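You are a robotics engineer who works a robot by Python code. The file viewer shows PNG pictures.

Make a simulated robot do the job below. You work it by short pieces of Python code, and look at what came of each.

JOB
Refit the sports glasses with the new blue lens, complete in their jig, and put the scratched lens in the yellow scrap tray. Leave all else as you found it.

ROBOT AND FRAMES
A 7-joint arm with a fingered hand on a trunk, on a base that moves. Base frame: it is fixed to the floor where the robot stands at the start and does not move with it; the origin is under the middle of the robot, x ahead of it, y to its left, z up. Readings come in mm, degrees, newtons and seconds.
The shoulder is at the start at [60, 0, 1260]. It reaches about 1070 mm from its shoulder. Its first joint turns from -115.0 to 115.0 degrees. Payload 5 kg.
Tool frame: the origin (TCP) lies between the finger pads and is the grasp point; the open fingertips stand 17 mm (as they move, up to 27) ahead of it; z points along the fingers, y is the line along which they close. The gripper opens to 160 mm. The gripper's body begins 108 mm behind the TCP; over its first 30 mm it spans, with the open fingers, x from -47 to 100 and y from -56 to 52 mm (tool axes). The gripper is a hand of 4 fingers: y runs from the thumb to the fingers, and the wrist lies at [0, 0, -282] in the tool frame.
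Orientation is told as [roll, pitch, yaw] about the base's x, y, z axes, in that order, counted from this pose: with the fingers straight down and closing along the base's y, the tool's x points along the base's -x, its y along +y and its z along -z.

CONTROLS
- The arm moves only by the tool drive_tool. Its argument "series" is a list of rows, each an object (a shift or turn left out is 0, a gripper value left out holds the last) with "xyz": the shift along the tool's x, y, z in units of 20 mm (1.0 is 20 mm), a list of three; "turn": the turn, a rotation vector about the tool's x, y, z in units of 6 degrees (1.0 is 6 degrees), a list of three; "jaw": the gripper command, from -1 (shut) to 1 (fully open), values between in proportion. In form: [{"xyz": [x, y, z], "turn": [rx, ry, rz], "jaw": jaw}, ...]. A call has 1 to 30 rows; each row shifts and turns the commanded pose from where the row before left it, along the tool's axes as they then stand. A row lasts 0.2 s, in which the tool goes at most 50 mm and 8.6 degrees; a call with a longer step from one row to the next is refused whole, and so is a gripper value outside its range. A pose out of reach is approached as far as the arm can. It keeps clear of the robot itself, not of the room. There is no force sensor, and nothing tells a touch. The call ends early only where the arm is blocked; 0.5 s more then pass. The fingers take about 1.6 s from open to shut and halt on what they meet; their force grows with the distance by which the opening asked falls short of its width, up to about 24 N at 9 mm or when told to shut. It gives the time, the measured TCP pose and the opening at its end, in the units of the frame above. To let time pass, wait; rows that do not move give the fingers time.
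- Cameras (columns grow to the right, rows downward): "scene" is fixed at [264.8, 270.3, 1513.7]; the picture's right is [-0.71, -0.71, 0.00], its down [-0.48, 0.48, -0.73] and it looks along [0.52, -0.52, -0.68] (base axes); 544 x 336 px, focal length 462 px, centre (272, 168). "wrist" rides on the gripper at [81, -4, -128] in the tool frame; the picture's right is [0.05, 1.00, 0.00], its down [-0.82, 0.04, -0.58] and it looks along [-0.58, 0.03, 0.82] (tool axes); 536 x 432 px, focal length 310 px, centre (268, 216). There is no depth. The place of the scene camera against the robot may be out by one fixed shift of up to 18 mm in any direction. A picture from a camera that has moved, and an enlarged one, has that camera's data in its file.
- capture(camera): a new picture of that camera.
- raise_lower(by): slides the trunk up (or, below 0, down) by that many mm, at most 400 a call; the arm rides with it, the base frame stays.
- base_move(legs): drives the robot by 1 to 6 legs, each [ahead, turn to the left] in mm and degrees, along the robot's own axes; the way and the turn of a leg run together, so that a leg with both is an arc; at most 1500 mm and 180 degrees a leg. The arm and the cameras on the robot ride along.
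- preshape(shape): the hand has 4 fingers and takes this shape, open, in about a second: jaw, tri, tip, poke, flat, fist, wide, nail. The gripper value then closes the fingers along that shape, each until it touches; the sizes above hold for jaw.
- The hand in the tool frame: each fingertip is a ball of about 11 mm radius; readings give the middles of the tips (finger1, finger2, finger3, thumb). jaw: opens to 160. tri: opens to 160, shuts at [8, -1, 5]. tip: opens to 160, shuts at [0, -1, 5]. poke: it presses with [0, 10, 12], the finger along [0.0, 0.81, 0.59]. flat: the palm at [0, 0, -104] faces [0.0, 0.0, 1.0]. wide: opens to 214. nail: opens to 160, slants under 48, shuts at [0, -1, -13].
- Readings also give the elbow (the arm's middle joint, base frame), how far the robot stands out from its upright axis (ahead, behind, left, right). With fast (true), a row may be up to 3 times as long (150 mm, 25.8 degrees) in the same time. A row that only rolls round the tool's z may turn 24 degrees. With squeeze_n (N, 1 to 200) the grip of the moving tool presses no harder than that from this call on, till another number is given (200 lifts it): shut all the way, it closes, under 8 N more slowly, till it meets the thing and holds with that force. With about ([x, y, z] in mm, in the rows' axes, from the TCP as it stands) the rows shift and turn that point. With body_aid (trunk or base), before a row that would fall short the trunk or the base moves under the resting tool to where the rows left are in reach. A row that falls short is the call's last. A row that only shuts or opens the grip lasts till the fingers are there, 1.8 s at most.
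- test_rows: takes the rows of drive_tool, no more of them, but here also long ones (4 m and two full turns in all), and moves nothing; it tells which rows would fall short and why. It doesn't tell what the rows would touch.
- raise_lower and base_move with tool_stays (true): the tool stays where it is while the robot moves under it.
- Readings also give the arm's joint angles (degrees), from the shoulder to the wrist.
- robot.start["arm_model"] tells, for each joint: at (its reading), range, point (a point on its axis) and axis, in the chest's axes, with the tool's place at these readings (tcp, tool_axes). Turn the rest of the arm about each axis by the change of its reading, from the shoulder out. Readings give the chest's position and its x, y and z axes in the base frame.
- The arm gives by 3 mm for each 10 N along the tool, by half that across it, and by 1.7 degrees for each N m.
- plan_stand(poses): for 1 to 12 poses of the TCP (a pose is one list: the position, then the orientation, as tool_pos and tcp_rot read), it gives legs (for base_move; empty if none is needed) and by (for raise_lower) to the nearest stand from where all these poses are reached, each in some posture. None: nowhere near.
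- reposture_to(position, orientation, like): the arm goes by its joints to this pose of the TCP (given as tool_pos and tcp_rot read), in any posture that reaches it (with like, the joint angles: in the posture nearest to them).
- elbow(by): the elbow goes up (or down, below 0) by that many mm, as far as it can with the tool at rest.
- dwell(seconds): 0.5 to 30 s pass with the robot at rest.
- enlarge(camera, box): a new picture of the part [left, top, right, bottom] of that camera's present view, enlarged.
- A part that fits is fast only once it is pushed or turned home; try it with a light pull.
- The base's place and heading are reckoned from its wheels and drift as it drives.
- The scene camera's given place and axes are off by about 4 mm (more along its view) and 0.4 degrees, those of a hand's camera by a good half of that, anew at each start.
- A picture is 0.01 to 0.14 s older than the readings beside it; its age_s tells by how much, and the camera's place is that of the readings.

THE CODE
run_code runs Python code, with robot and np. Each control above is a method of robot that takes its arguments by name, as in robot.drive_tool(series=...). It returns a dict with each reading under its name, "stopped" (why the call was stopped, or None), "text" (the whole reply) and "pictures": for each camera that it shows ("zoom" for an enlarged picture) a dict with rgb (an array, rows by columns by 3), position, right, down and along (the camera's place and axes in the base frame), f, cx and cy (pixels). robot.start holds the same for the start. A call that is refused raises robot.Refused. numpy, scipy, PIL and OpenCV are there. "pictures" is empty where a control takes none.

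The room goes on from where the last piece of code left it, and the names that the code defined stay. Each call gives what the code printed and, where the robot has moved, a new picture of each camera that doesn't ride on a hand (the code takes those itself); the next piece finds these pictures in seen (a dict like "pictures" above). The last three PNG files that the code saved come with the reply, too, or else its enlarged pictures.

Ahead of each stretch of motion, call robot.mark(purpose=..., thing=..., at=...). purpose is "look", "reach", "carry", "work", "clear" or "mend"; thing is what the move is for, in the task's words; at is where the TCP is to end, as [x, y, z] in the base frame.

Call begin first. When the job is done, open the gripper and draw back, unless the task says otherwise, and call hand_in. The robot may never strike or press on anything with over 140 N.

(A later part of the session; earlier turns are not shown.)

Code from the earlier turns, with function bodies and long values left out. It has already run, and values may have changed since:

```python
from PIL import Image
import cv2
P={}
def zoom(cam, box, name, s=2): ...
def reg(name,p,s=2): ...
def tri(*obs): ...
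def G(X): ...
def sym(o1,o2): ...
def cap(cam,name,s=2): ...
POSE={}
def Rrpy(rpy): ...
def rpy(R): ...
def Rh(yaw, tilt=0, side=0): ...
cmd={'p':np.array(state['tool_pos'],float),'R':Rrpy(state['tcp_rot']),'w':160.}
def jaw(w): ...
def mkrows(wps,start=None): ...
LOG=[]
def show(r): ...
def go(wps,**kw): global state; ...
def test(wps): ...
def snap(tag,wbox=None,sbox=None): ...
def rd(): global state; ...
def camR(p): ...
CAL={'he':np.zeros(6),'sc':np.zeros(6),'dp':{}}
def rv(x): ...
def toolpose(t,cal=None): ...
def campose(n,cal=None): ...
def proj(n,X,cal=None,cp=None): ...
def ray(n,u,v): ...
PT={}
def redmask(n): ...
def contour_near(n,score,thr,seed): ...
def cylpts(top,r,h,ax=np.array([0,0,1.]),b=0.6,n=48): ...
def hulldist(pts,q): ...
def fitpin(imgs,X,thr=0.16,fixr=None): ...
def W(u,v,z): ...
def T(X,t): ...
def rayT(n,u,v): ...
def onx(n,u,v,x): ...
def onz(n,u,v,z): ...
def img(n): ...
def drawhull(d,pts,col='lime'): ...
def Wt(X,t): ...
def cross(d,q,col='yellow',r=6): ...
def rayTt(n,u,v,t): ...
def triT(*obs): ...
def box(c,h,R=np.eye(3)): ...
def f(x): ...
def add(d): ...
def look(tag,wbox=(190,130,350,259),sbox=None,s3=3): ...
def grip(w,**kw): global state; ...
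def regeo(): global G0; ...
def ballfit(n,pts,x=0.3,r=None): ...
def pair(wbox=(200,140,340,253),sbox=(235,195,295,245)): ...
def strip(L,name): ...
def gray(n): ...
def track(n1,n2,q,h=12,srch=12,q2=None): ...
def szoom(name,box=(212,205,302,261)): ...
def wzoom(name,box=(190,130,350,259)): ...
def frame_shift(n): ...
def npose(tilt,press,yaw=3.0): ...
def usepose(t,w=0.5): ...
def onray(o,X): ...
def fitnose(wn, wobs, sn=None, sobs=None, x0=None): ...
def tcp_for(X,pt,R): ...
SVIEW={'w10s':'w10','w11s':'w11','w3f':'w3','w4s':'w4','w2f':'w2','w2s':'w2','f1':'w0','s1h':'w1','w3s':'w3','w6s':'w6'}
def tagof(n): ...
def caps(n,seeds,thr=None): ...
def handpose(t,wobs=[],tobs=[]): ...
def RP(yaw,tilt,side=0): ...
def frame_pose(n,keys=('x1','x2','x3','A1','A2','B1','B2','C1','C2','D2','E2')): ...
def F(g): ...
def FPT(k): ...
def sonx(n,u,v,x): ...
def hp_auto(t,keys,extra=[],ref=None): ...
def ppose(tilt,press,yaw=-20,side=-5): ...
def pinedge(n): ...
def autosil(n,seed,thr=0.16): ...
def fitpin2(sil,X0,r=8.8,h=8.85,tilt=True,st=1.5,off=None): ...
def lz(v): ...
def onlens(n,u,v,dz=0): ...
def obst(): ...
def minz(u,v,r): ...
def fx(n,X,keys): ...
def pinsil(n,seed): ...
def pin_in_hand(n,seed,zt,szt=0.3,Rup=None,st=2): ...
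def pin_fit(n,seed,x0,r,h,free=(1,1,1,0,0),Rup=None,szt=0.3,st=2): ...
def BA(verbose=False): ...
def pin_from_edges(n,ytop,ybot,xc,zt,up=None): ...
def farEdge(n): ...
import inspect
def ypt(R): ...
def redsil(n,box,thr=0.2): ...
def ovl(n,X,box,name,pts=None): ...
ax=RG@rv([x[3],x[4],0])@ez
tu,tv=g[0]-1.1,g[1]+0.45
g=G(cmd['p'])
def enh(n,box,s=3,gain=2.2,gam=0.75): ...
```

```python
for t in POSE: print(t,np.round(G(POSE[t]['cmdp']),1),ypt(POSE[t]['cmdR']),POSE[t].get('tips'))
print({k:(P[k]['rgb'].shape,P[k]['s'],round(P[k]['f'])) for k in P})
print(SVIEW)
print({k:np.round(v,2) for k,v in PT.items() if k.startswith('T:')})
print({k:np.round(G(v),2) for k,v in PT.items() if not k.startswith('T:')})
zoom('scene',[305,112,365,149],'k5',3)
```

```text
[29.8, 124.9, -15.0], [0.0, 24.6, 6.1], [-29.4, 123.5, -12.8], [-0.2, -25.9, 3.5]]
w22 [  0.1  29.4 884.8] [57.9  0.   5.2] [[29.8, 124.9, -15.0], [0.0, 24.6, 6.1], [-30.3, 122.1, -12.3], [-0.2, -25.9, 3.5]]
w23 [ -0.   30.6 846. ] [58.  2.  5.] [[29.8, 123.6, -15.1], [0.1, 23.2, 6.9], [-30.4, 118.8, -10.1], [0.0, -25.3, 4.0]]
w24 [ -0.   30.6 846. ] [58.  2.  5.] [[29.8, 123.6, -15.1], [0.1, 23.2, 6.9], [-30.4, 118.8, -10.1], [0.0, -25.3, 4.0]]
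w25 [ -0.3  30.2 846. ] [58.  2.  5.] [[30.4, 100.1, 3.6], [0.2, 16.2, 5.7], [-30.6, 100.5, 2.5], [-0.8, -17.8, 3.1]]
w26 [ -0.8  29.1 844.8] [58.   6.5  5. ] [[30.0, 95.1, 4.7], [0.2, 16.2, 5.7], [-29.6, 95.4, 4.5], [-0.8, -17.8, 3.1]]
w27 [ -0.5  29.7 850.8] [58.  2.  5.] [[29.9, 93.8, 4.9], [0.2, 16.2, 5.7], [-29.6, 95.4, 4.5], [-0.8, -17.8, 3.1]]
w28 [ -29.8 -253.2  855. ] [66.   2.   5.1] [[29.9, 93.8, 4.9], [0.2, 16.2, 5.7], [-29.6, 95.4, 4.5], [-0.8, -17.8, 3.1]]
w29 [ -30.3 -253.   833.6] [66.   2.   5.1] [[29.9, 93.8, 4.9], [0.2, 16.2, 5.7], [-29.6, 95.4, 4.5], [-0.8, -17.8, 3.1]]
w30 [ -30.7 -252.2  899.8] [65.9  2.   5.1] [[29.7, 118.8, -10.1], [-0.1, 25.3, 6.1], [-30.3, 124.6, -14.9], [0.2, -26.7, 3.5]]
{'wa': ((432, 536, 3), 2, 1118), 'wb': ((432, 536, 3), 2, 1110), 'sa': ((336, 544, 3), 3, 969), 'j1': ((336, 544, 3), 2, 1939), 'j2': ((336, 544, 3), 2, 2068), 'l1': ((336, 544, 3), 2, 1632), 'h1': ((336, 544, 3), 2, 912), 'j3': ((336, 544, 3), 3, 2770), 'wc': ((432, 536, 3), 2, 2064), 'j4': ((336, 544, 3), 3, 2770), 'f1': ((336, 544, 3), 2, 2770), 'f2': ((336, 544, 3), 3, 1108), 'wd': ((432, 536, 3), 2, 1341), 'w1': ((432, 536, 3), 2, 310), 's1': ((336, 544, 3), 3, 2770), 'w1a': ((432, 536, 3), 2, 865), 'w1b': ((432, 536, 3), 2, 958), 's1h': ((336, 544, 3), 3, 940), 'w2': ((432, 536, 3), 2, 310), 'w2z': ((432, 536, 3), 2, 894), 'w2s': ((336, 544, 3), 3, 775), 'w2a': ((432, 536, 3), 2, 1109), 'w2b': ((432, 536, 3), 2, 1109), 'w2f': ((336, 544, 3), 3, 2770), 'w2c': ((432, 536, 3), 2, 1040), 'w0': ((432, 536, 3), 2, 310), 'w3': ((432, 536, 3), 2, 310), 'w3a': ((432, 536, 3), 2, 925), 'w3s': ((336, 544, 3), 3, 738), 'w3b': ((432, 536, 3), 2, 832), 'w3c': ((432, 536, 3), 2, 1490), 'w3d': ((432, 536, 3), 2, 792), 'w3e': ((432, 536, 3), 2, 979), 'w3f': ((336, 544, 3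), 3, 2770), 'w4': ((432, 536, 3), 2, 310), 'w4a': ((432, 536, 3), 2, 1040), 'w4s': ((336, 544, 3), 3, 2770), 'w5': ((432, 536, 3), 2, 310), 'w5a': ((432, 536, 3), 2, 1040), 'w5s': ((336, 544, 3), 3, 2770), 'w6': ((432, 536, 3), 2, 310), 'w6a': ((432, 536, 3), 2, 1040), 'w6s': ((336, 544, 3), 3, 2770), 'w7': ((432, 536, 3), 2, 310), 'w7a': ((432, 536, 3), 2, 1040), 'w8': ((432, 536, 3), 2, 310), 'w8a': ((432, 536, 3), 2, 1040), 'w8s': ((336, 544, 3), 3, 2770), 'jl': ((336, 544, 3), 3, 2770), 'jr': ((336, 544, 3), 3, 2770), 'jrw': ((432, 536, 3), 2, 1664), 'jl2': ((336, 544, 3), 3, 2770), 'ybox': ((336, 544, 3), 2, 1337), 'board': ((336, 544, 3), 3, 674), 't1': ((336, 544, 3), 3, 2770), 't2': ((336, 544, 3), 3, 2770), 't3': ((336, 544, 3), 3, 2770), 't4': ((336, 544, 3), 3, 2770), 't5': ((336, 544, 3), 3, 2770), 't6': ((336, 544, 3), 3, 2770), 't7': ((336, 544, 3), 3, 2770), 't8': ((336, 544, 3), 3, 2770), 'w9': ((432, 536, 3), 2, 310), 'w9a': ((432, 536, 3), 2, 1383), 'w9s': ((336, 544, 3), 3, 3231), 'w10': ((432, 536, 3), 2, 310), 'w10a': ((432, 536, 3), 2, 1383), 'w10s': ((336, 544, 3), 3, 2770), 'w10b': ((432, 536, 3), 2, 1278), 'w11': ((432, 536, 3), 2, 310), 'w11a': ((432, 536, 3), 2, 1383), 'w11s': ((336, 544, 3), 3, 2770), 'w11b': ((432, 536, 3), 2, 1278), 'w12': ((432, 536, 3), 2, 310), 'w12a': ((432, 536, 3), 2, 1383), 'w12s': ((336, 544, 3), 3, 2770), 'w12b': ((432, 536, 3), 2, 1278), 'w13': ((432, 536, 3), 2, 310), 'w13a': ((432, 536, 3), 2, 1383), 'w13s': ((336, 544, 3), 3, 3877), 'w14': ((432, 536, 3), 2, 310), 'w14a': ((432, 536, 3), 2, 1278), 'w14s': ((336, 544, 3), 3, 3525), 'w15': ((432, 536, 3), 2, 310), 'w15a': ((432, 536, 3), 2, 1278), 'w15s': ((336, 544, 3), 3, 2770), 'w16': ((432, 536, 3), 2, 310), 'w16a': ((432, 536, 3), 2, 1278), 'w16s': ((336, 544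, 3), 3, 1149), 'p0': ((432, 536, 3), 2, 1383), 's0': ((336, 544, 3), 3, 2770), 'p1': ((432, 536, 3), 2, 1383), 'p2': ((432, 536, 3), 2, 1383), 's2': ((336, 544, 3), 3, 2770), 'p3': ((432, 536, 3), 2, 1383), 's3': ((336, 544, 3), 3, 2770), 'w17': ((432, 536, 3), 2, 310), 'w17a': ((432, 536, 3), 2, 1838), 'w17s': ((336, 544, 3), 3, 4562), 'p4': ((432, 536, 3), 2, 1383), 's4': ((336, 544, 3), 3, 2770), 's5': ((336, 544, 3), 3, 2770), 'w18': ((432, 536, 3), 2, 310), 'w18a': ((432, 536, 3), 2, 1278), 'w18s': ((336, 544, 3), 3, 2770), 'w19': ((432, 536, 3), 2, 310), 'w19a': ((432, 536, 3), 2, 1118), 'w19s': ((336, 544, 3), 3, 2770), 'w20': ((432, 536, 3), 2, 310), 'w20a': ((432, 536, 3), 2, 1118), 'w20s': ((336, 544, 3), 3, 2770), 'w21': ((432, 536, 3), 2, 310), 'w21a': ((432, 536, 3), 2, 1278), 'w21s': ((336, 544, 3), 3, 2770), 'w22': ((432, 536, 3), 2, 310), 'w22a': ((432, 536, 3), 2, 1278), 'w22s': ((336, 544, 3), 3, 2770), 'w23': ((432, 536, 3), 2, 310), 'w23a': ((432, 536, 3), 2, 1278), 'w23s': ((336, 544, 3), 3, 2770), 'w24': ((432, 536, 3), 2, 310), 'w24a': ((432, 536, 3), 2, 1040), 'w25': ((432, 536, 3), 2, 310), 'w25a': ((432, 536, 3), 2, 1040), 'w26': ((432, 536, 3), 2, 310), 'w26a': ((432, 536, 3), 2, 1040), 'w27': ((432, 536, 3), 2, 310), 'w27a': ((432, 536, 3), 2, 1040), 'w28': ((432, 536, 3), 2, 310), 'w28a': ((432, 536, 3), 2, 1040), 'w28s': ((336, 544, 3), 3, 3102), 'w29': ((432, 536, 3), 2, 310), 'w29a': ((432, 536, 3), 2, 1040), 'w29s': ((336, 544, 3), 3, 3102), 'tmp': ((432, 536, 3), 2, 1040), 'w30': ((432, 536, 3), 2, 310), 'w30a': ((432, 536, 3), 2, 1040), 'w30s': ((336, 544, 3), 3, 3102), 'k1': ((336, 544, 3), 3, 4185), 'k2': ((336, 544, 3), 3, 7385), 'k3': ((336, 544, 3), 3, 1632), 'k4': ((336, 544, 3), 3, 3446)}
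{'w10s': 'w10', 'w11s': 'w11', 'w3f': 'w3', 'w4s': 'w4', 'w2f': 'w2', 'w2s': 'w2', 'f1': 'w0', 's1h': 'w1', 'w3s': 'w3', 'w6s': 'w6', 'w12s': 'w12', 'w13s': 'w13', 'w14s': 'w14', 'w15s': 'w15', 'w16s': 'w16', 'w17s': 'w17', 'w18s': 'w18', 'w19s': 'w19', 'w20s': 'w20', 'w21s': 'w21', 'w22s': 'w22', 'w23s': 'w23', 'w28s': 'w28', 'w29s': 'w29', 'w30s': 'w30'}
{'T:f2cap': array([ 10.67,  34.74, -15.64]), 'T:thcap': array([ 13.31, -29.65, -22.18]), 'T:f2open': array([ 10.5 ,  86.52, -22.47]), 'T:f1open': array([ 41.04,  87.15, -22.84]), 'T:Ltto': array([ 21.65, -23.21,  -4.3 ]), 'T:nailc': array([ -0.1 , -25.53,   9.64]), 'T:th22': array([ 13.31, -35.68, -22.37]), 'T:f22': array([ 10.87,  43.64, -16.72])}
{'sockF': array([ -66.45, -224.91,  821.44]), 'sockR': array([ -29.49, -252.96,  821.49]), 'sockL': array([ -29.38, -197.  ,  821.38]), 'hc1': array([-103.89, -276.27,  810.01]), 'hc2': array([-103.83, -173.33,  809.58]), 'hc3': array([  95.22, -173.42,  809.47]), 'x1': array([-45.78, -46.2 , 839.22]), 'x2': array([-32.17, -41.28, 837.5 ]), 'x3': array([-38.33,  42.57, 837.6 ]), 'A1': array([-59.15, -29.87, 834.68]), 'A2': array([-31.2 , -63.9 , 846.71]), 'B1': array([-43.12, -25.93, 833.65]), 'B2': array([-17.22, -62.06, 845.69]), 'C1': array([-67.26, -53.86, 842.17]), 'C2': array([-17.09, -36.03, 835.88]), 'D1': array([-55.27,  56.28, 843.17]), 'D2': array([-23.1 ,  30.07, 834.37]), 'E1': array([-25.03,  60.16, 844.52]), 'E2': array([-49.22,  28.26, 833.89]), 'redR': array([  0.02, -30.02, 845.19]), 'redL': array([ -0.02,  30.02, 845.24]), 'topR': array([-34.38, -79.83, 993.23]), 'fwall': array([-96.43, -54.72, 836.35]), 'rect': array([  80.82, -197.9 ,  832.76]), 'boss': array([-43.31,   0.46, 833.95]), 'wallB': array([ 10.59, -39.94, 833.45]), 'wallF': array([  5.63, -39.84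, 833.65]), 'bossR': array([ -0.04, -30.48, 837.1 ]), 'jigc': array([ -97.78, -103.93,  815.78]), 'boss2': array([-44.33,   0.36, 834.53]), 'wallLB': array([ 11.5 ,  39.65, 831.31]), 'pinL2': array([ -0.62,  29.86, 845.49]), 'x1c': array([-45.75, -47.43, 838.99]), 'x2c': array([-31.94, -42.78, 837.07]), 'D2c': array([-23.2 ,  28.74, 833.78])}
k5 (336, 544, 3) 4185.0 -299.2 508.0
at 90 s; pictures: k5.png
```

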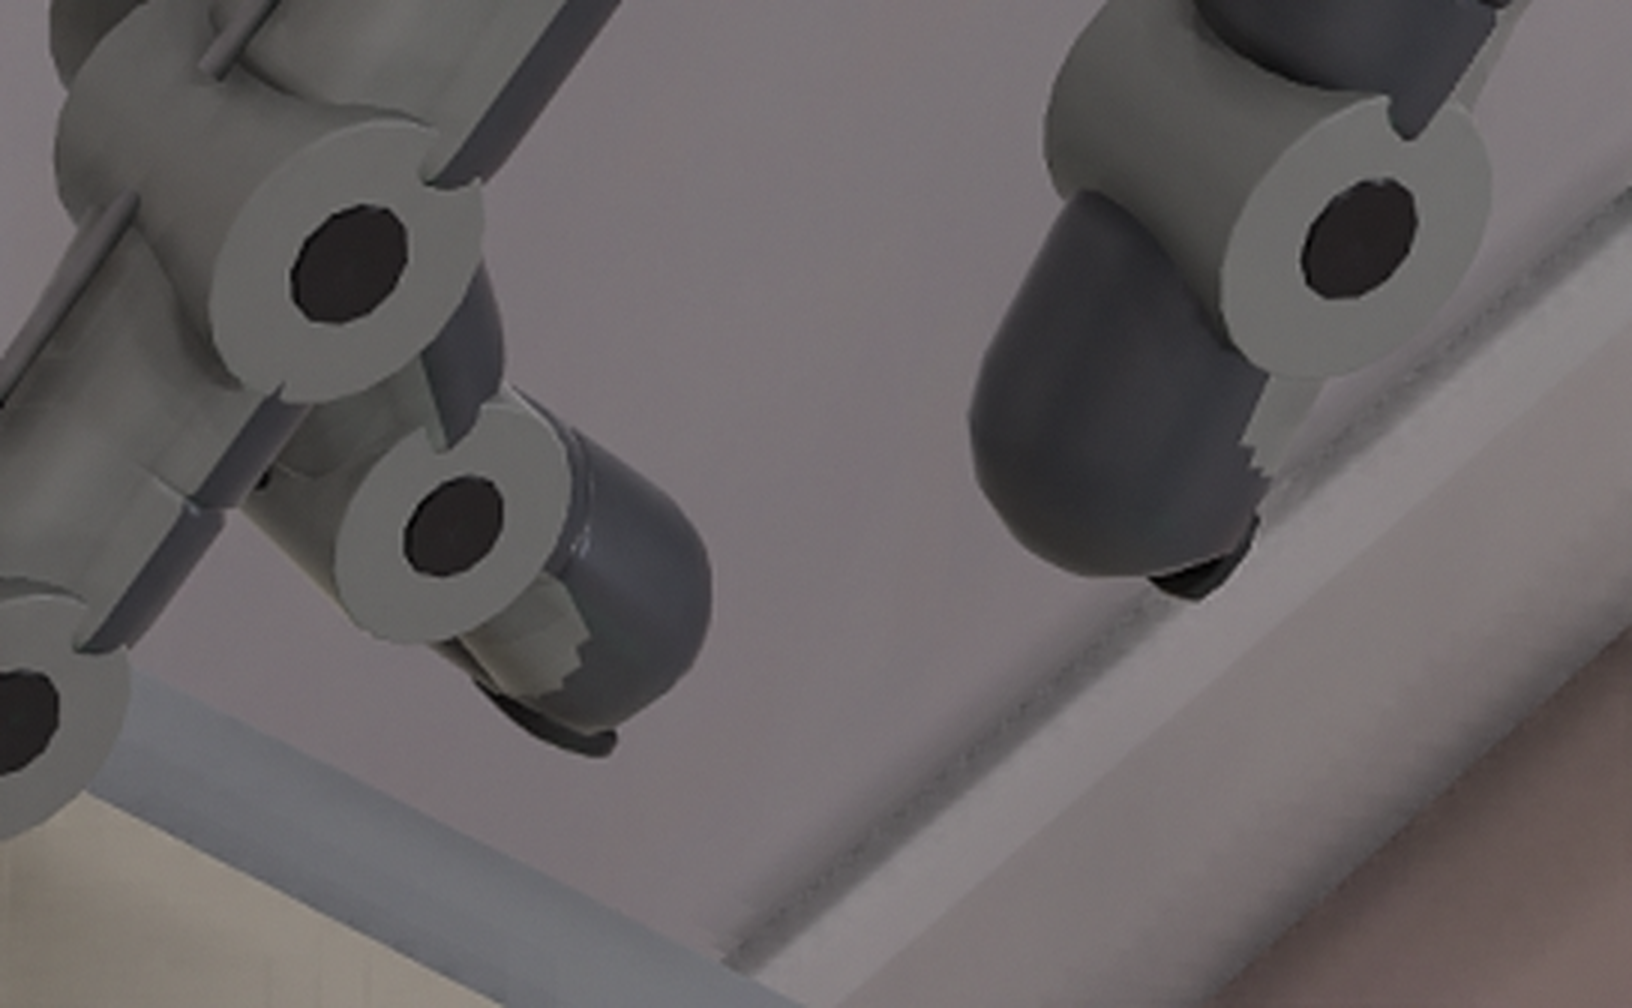

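```python
for t in list(POSE)[:10]: print(t,np.round(G(POSE[t]['cmdp']),1),ypt(POSE[t]['cmdR']),POSE[t].get('tips'))
img('w3f').save('a.png'); img('w3a').save('b.png'); img('w4s').save('c.png')
```

```text
w2 [ -48.8    5.  1005.1] [ 0.5 10.   0. ] None
w0 [-330.  -139.3  969.2] [85.  0.  0.] None
w1 [-156.8 -152.3  968.5] [85.1  0.   0. ] None
w3 [-42.    1.4 889.7] [1.5 5.  0. ] None
w4 [-40.    0.8 843.5] [1.5 5.  0. ] [[30.7, 123.7, -15.0], [-0.1, 25.8, 5.9], [-29.9, 122.9, -13.0], [-0.9, -28.0, 4.0]]
w5 [-39.6   1.2 843.7] [1.5 5.  0. ] [[30.4, 113.4, -5.7], [-0.6, 16.3, 6.4], [-29.9, 109.6, -2.9], [0.8, -20.1, 4.3]]
w6 [-38.7   1.2 857.7] [1.5 5.  0. ] [[30.0, 94.9, 3.3], [0.2, 4.7, 2.0], [-30.1, 95.2, 4.3], [0.9, -10.5, 1.2]]
w7 [-39.6   1.  842.4] [1.5 5.  0. ] [[30.2, 124.3, -13.5], [0.0, 23.7, 5.7], [-29.9, 121.9, -11.5], [-0.1, -26.0, 3.7]]
w8 [-39.6   1.  842.4] [1.5 5.  0. ] [[29.4, 122.5, -13.2], [0.6, 15.2, 5.4], [-30.4, 120.3, -10.3], [0.3, -19.9, 2.7]]
w9 [-39.8   0.5 851.3] [3. 5. 0.] [[30.2, 94.7, 3.8], [-0.5, 13.9, 4.3], [-30.8, 93.7, 4.7], [0.5, -18.0, 3.2]]
at 90 s; pictures: a.png, b.png, c.png
```

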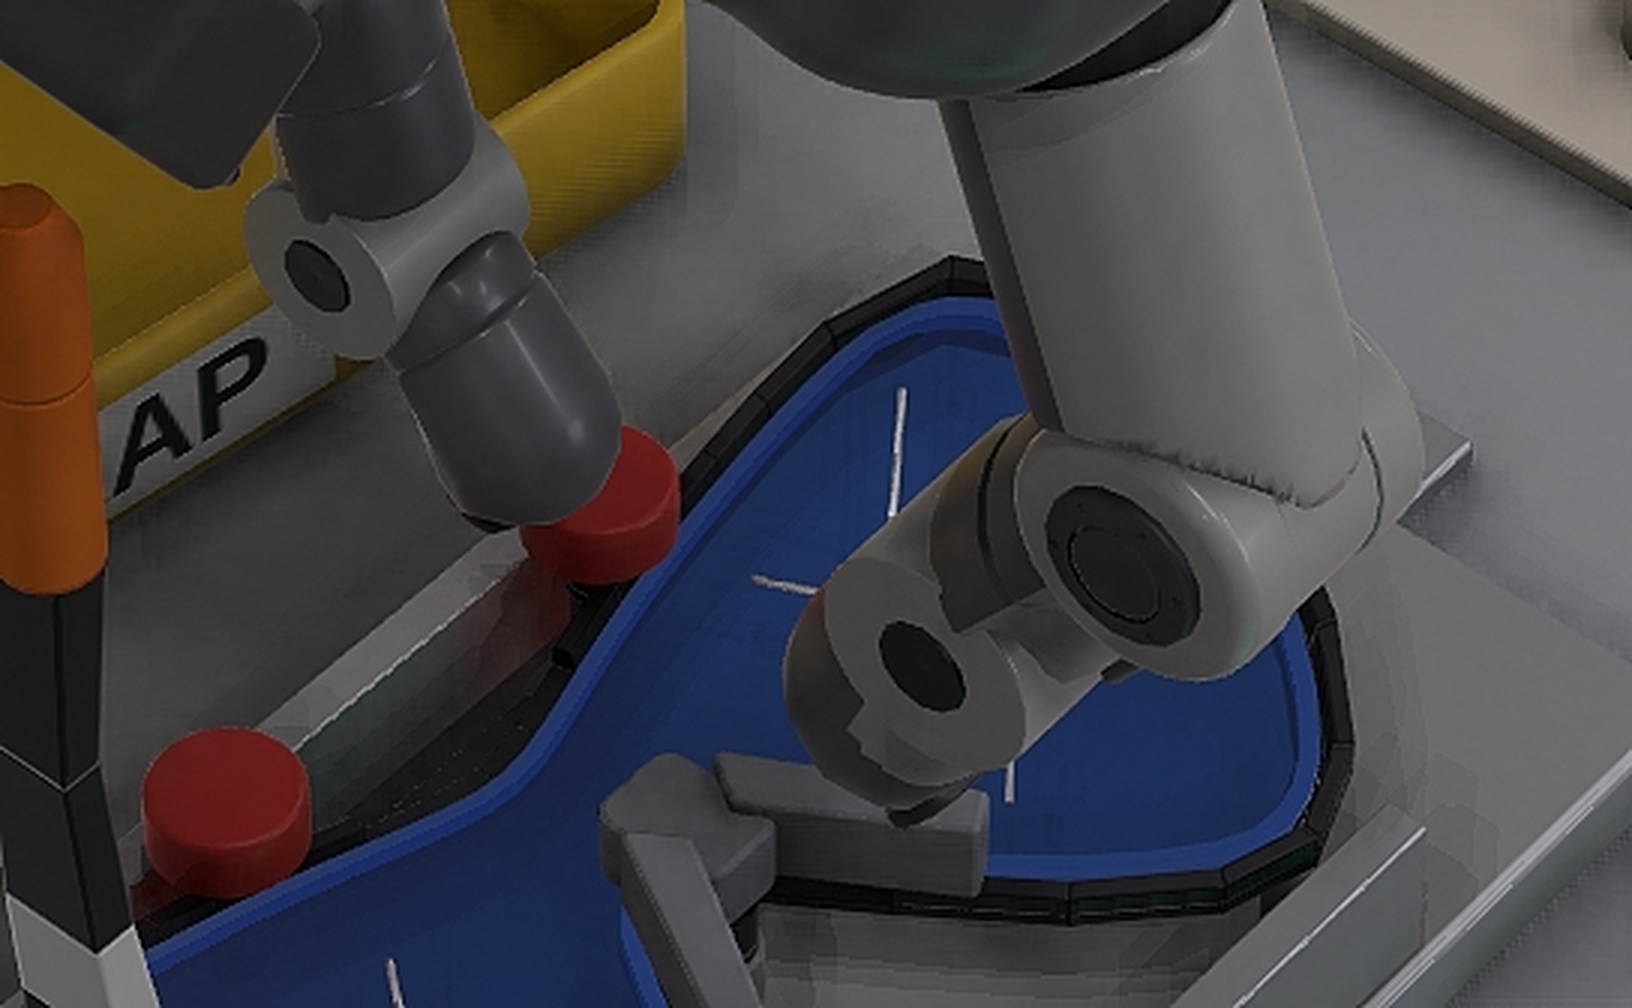

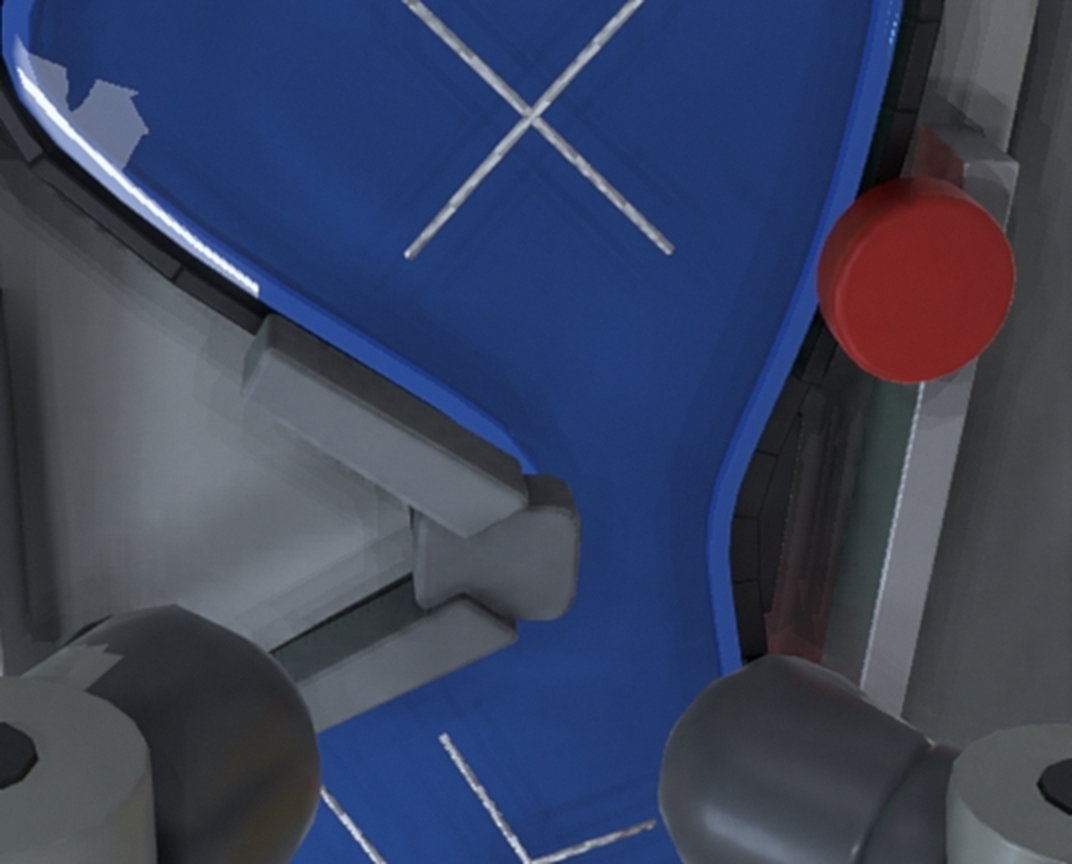

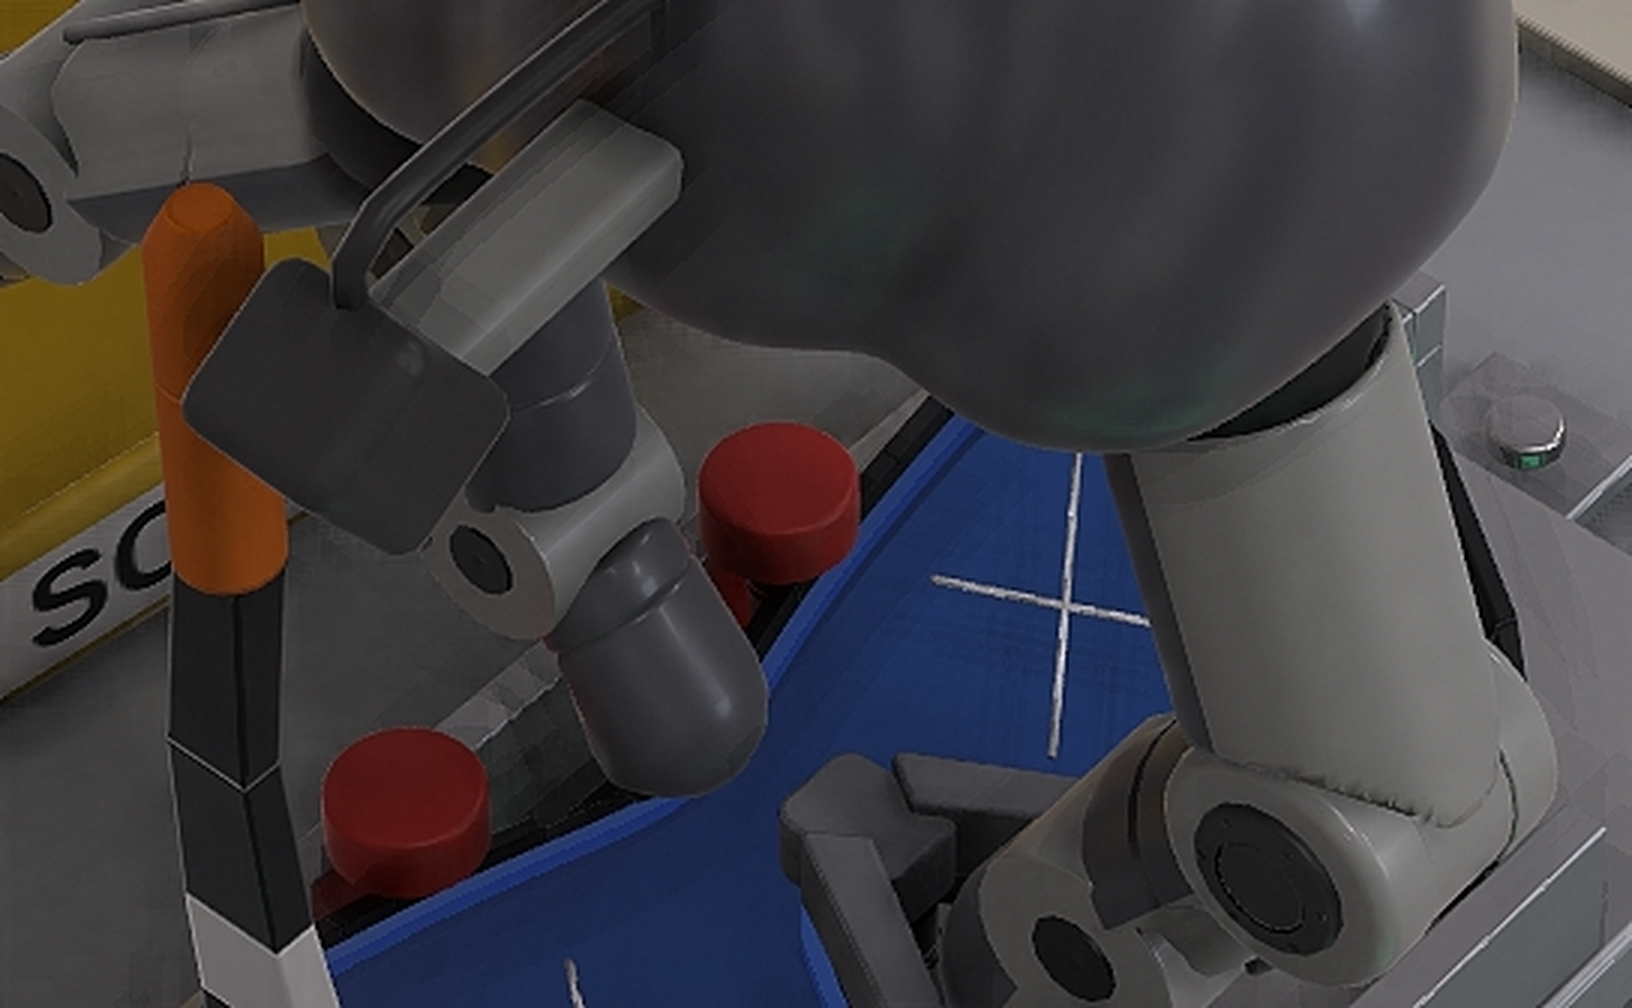

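```python
img('w2f').save('a.png'); img('w2').save('b.png'); img('w2s').save('c.png')
for e in LOG[:12]: print(e[0],np.round(G(e[1]),1),ypt(e[2]),e[5])
print(robot.start['text'][:3000])
```

```text
5.1 [ -48.6    4.2 1005. ] [ 0.5 10.   0. ] 40.5
8.9 [-41.4   1.9 890. ] [1.5 5.  0. ] 41.1
11.0 [-39.6   1.2 843.7] [1.5 5.  0. ] 30.3
14.2 [-39.6   1.2 858. ] [1.5 5.  0. ] 9.5
16.3 [-39.6   1.  842.4] [1.5 5.  0. ] 28.5
18.6 [-39.6   1.  844.6] [1.5 5.  0. ] 16.0
19.1 [-39.6   1.  846.8] [1.5 5.  0. ] 16.0
20.2 [-39.8   1.  848.8] [1.5 5.  0. ] 15.9
21.8 [-39.8   1.  838. ] [1.5 5.  0. ] 16.4
22.8 [-39.8   1.  845.5] [1.5 5.  0. ] 16.1
25.3 [-40.3   0.5 840. ] [3.  7.5 0. ] 15.4
27.5 [-40.3   0.5 834. ] [3.  7.5 0. ] 16.2
t: 0.0
tool_pos: [417.1, -310.5, 969.2]
tcp_rot: [0.0, 0.0, 0.0]
width: 159.7
shape: jaw
fingertips: [[30.0, 90.1, 7.3], [-0.6, 90.4, 6.4], [-29.6, 90.0, 6.8], [-0.5, -91.1, 4.2]]
joint angles: [50.3, 32.3, 10.9, 117.6, -20.5, 36.0, -130.6]
elbow: [221.4, -179.8, 1566.9]
trunk travel left (down, up): [-869.0, 121.0]
robot x, y, heading: [-1.3, 1.6, 0.2]
stands out: [483.0, 302.0, 345.0, 417.0]
chest position: [-0.3, -0.8, 1260.2]
chest axes: [[1.0, 0.0, 0.0], [0.0, 1.0, 0.0001], [0.0, -0.0001, 1.0]]
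at 90 s; pictures: a.png, b.png, c.png
```

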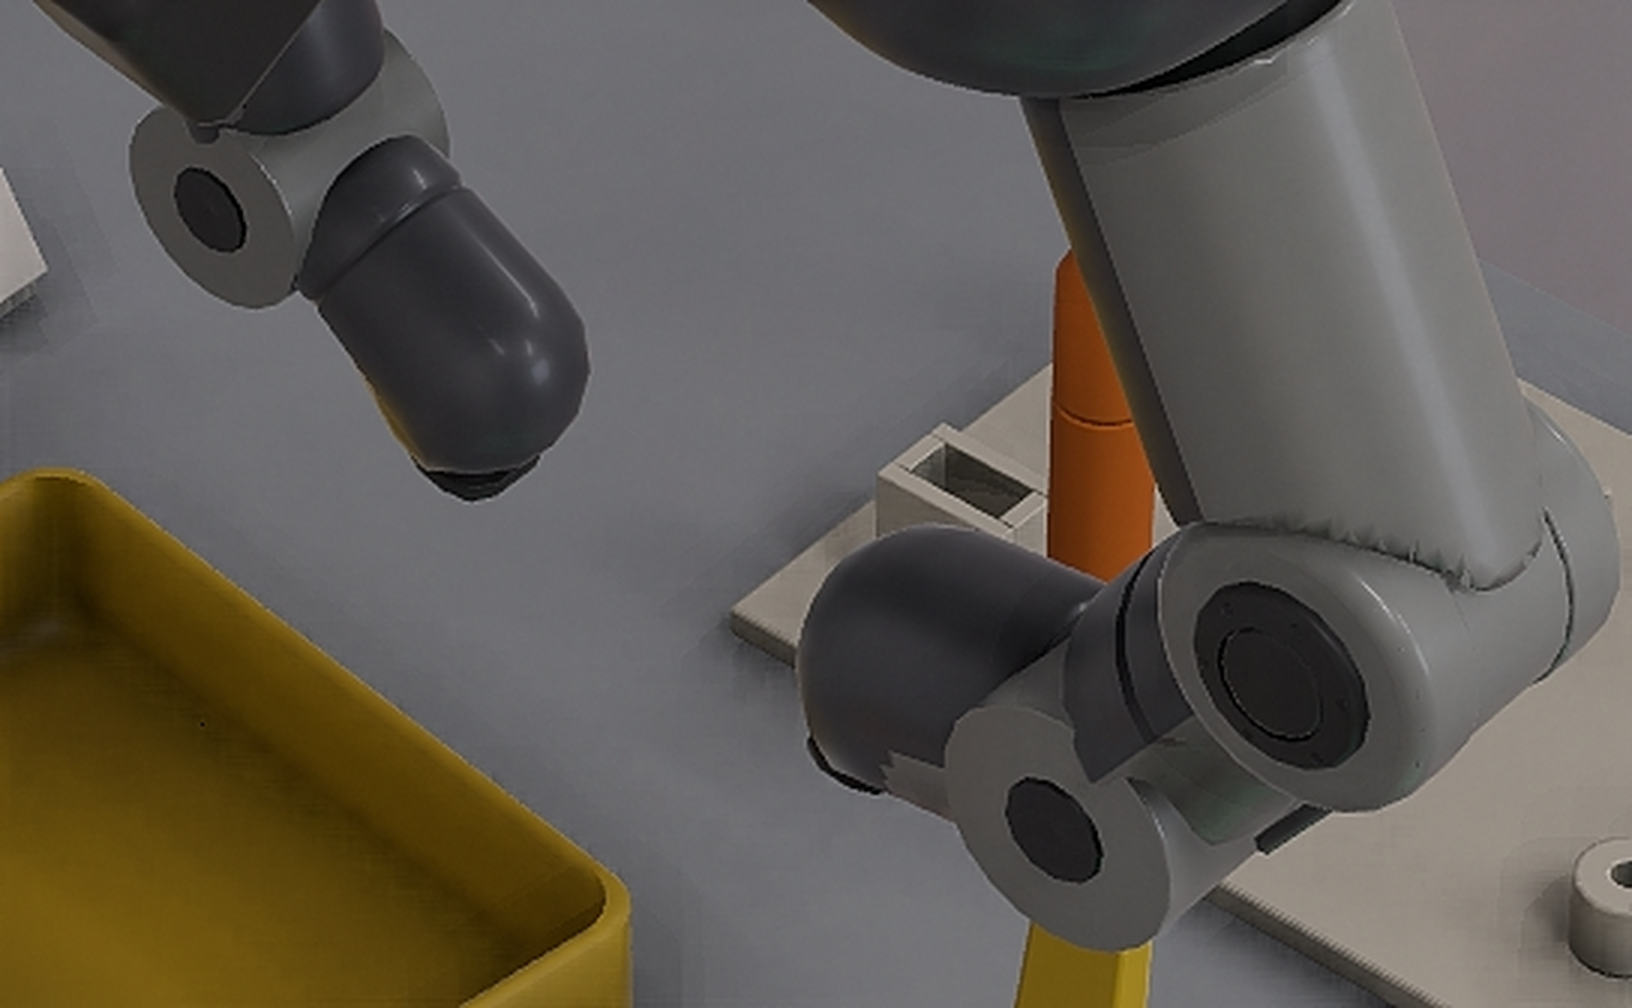

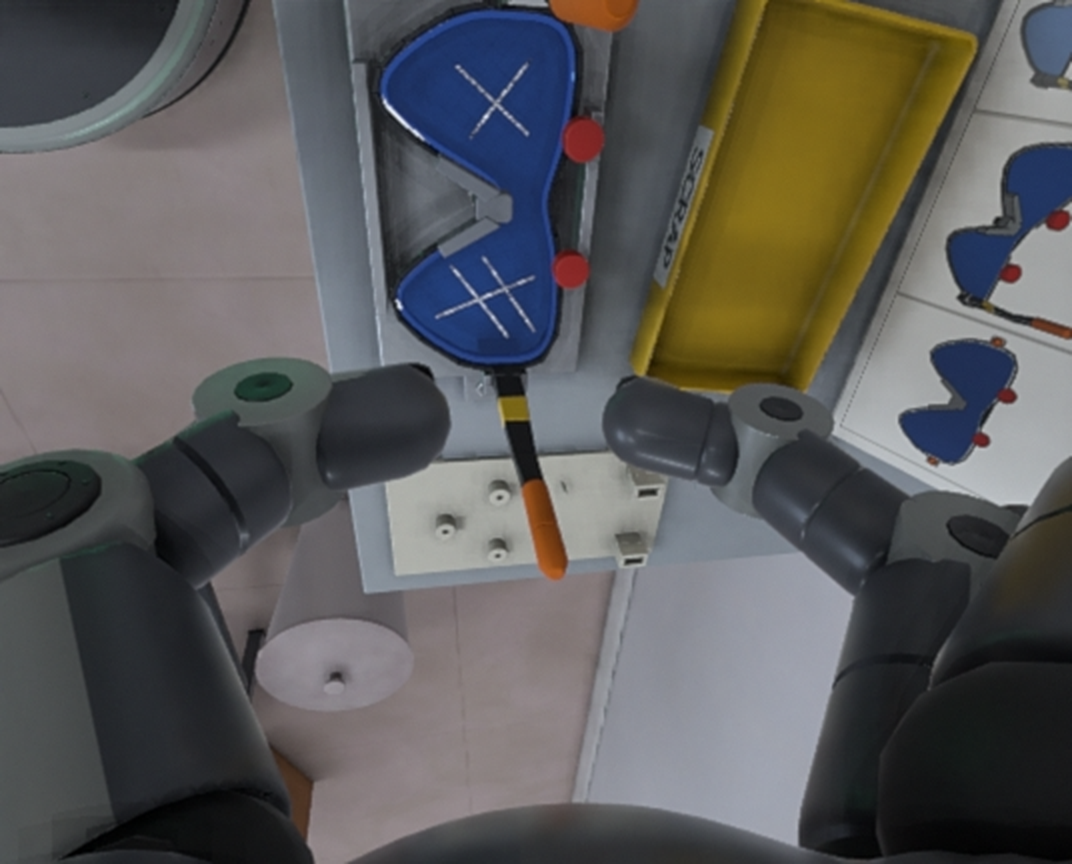

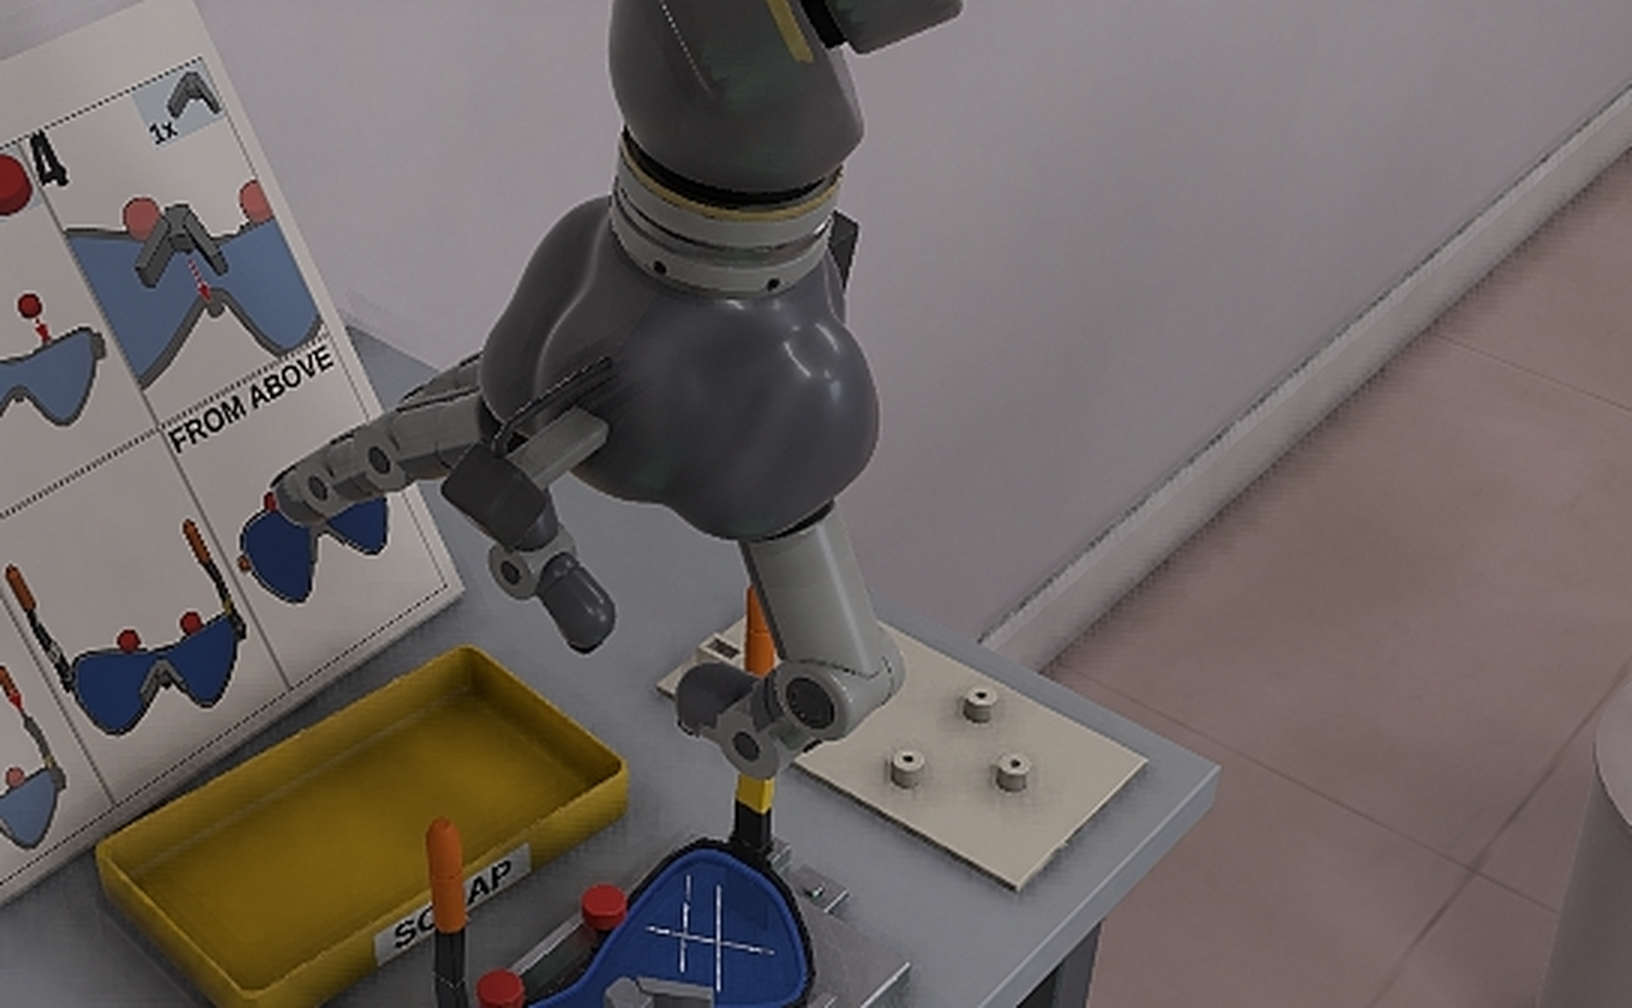

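```python
zoom('scene',[218,178,312,256],'k6',3)
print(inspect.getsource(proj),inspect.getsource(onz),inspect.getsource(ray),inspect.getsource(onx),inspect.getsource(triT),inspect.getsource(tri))
print(CAL['he'],CAL['sc'])
Image.fromarray(enh('k6',(200,0,1432,1008),1,1.8)).save('k6e.png')
```

```text
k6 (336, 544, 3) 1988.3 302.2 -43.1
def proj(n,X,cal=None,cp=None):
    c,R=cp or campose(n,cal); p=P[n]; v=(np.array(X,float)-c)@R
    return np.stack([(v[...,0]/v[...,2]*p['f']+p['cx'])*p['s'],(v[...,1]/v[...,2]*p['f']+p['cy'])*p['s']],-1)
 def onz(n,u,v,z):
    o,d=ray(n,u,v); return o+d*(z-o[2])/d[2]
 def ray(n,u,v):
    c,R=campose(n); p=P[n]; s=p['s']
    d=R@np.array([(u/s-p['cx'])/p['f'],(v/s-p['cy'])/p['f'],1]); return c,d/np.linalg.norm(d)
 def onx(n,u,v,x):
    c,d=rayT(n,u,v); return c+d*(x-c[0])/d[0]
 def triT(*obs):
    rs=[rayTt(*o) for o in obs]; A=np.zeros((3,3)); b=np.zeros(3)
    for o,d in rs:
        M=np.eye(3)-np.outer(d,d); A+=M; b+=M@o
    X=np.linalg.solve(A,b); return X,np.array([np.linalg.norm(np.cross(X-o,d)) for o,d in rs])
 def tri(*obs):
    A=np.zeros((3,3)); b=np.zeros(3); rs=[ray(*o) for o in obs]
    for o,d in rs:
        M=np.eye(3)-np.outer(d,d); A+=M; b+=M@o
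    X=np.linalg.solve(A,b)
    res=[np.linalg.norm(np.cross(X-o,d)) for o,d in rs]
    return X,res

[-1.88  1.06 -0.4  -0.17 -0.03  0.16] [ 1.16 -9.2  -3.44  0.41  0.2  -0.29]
at 90 s; pictures: k6.png, k6e.png
```

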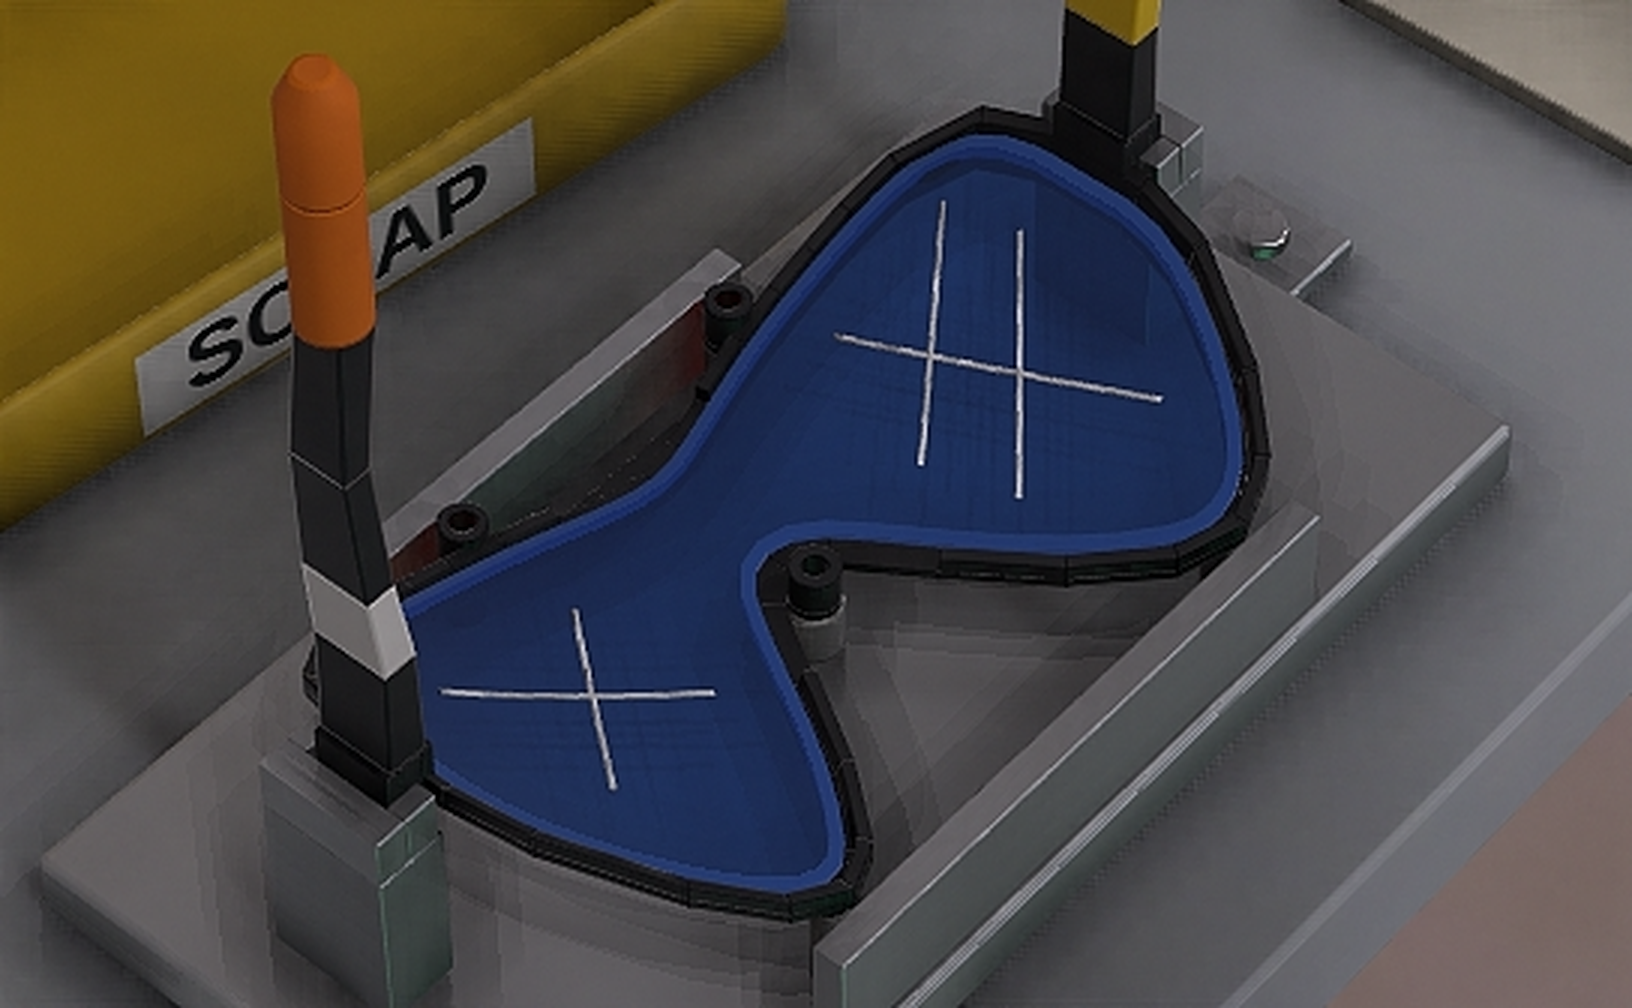

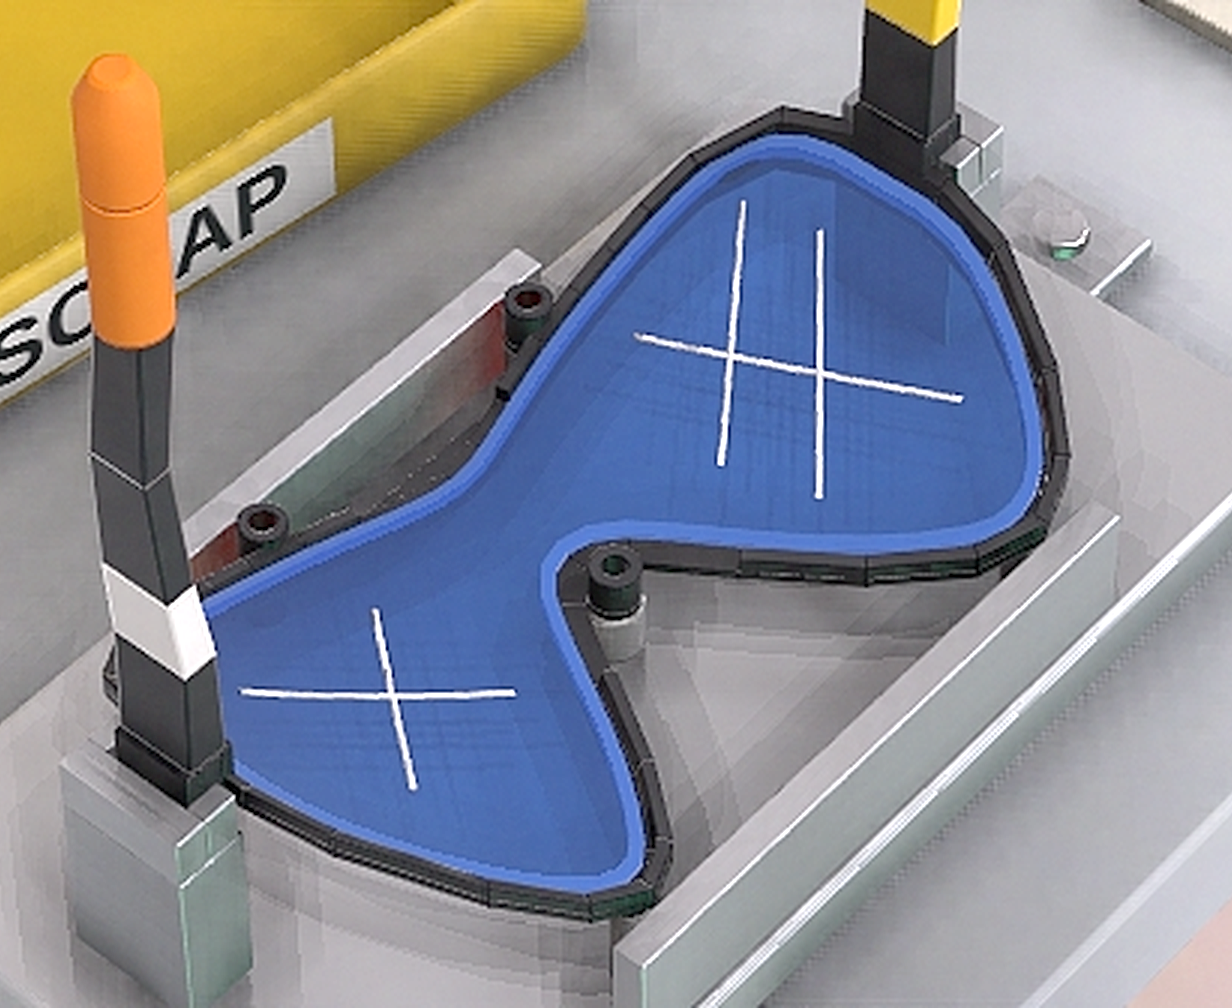

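```python
import matplotlib; matplotlib.use('Agg'); import matplotlib.pyplot as plt
def bluemask(n):
    im=P[n]['rgb'].astype(float); r,g,b=im[...,0],im[...,1],im[...,2]
    return (b-r)/(r+g+b+30)
def bluesil(n,thr=0.17,seed=None,box=None):
    s=P[n]['s']; sc=cv2.resize(bluemask(n),None,fx=s,fy=s,interpolation=cv2.INTER_CUBIC)
    m=(sc>thr).astype(np.uint8)
    if box is not None:
        mm=np.zeros_like(m); mm[box[1]:box[3],box[0]:box[2]]=1; m*=mm
    c=max(cv2.findContours(m,cv2.RETR_EXTERNAL,cv2.CHAIN_APPROX_NONE)[0],key=cv2.contourArea)[:,0]+0.5
    return c
fig,ax=plt.subplots(figsize=(14,8))
usepose('w27')
for n,col in (('k6','r'),('w27','g'),('w2','b')):
    c=bluesil(n)[::4]; g=np.array([onlens(n,*q) for q in c]); ax.plot(g[:,1],g[:,0],col+'.',ms=2); 
    if n=='k6': ax.plot(-g[:,1],g[:,0],'m.',ms=1)
ax.set_aspect('equal'); ax.set_xlim(90,-90); ax.set_ylim(-95,10); ax.set_xticks(range(-90,91,10)); ax.set_yticks(range(-95,11,5)); ax.grid()
for c_,r_ in (((0.3,-44.3),4.25),((30,0),4.5),((-30,0),4.5)): ax.add_patch(plt.Circle(c_,r_,fill=False))
plt.tight_layout(); plt.savefig('pl.png',dpi=110)
```

```text
Traceback (most recent call last):
  File "code102", line 1, in <module>
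    import matplotlib; matplotlib.use('Agg'); import matplotlib.pyplot as plt
    ^^^^^^^^^^^^^^^^^
ModuleNotFoundError: No module named 'matplotlib'
at 90 s; pictures: none, as the robot has not moved
```

```python
def bluemask(n):
    im=P[n]['rgb'].astype(float); r,g,b=im[...,0],im[...,1],im[...,2]
    return (b-r)/(r+g+b+30)
def bluesil(n,thr=0.17,box=None):
    s=P[n]['s']; sc=cv2.resize(bluemask(n),None,fx=s,fy=s,interpolation=cv2.INTER_CUBIC)
    m=(sc>thr).astype(np.uint8)
    if box is not None:
        mm=np.zeros_like(m); mm[box[1]:box[3],box[0]:box[2]]=1; m*=mm
    c=max(cv2.findContours(m,cv2.RETR_EXTERNAL,cv2.CHAIN_APPROX_NONE)[0],key=cv2.contourArea)[:,0]+0.5
    return c
class Plot:
    def __init__(s,x0,x1,y0,y1,k=8,g=10):
        s.x0,s.x1,s.y0,s.y1,s.k=x0,x1,y0,y1,k; s.im=np.full((int(abs(y1-y0)*k),int(abs(x1-x0)*k),3),255,np.uint8)
        for x in np.arange(np.ceil(min(x0,x1)/g)*g,max(x0,x1),g):
            s.line([(x,y0),(x,y1)],(215,215,215)); cv2.putText(s.im,'%g'%x,(s.q(x,y0)[0]+2,s.im.shape[0]-4),0,0.4,(0,0,0))
        for y in np.arange(np.ceil(min(y0,y1)/g)*g,max(y0,y1),g):
            s.line([(x0,y),(x1,y)],(215,215,215)); cv2.putText(s.im,'%g'%y,(2,s.q(x0,y)[1]-2),0,0.4,(0,0,0))
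    def q(s,x,y): return int(round((x-s.x0)/(s.x1-s.x0)*s.im.shape[1])),int(round((s.y1-y)/(s.y1-s.y0)*s.im.shape[0]))
    def line(s,L,c=(0,0,0),closed=False,t=1): cv2.polylines(s.im,[np.array([s.q(*p) for p in L],np.int32)],closed,c,t,cv2.LINE_AA)
    def dots(s,L,c,r=1):
        for p in L: cv2.circle(s.im,s.q(*p),r,c,-1)
    def circ(s,p,r,c=(0,0,0)): cv2.circle(s.im,s.q(*p),int(round(r*s.k)),c,1,cv2.LINE_AA)
    def save(s,n): Image.fromarray(s.im).save(n)
usepose('w27')
pl=Plot(90,-90,-95,10,8,5)
for n,col in (('k6',(255,0,0)),('w27',(0,160,0)),('w2',(0,0,255))):
    c=bluesil(n)[::3]; g=np.array([onlens(n,*q) for q in c]); pl.dots(g[:,[1,0]],col)
for c_,r_ in (((0.3,-44.3),4.25),((30,0),4.5),((-30,0),4.5)): pl.circ(c_,r_)
pl.save('pl.png')
```

```text
at 90 s; pictures: pl.png
```

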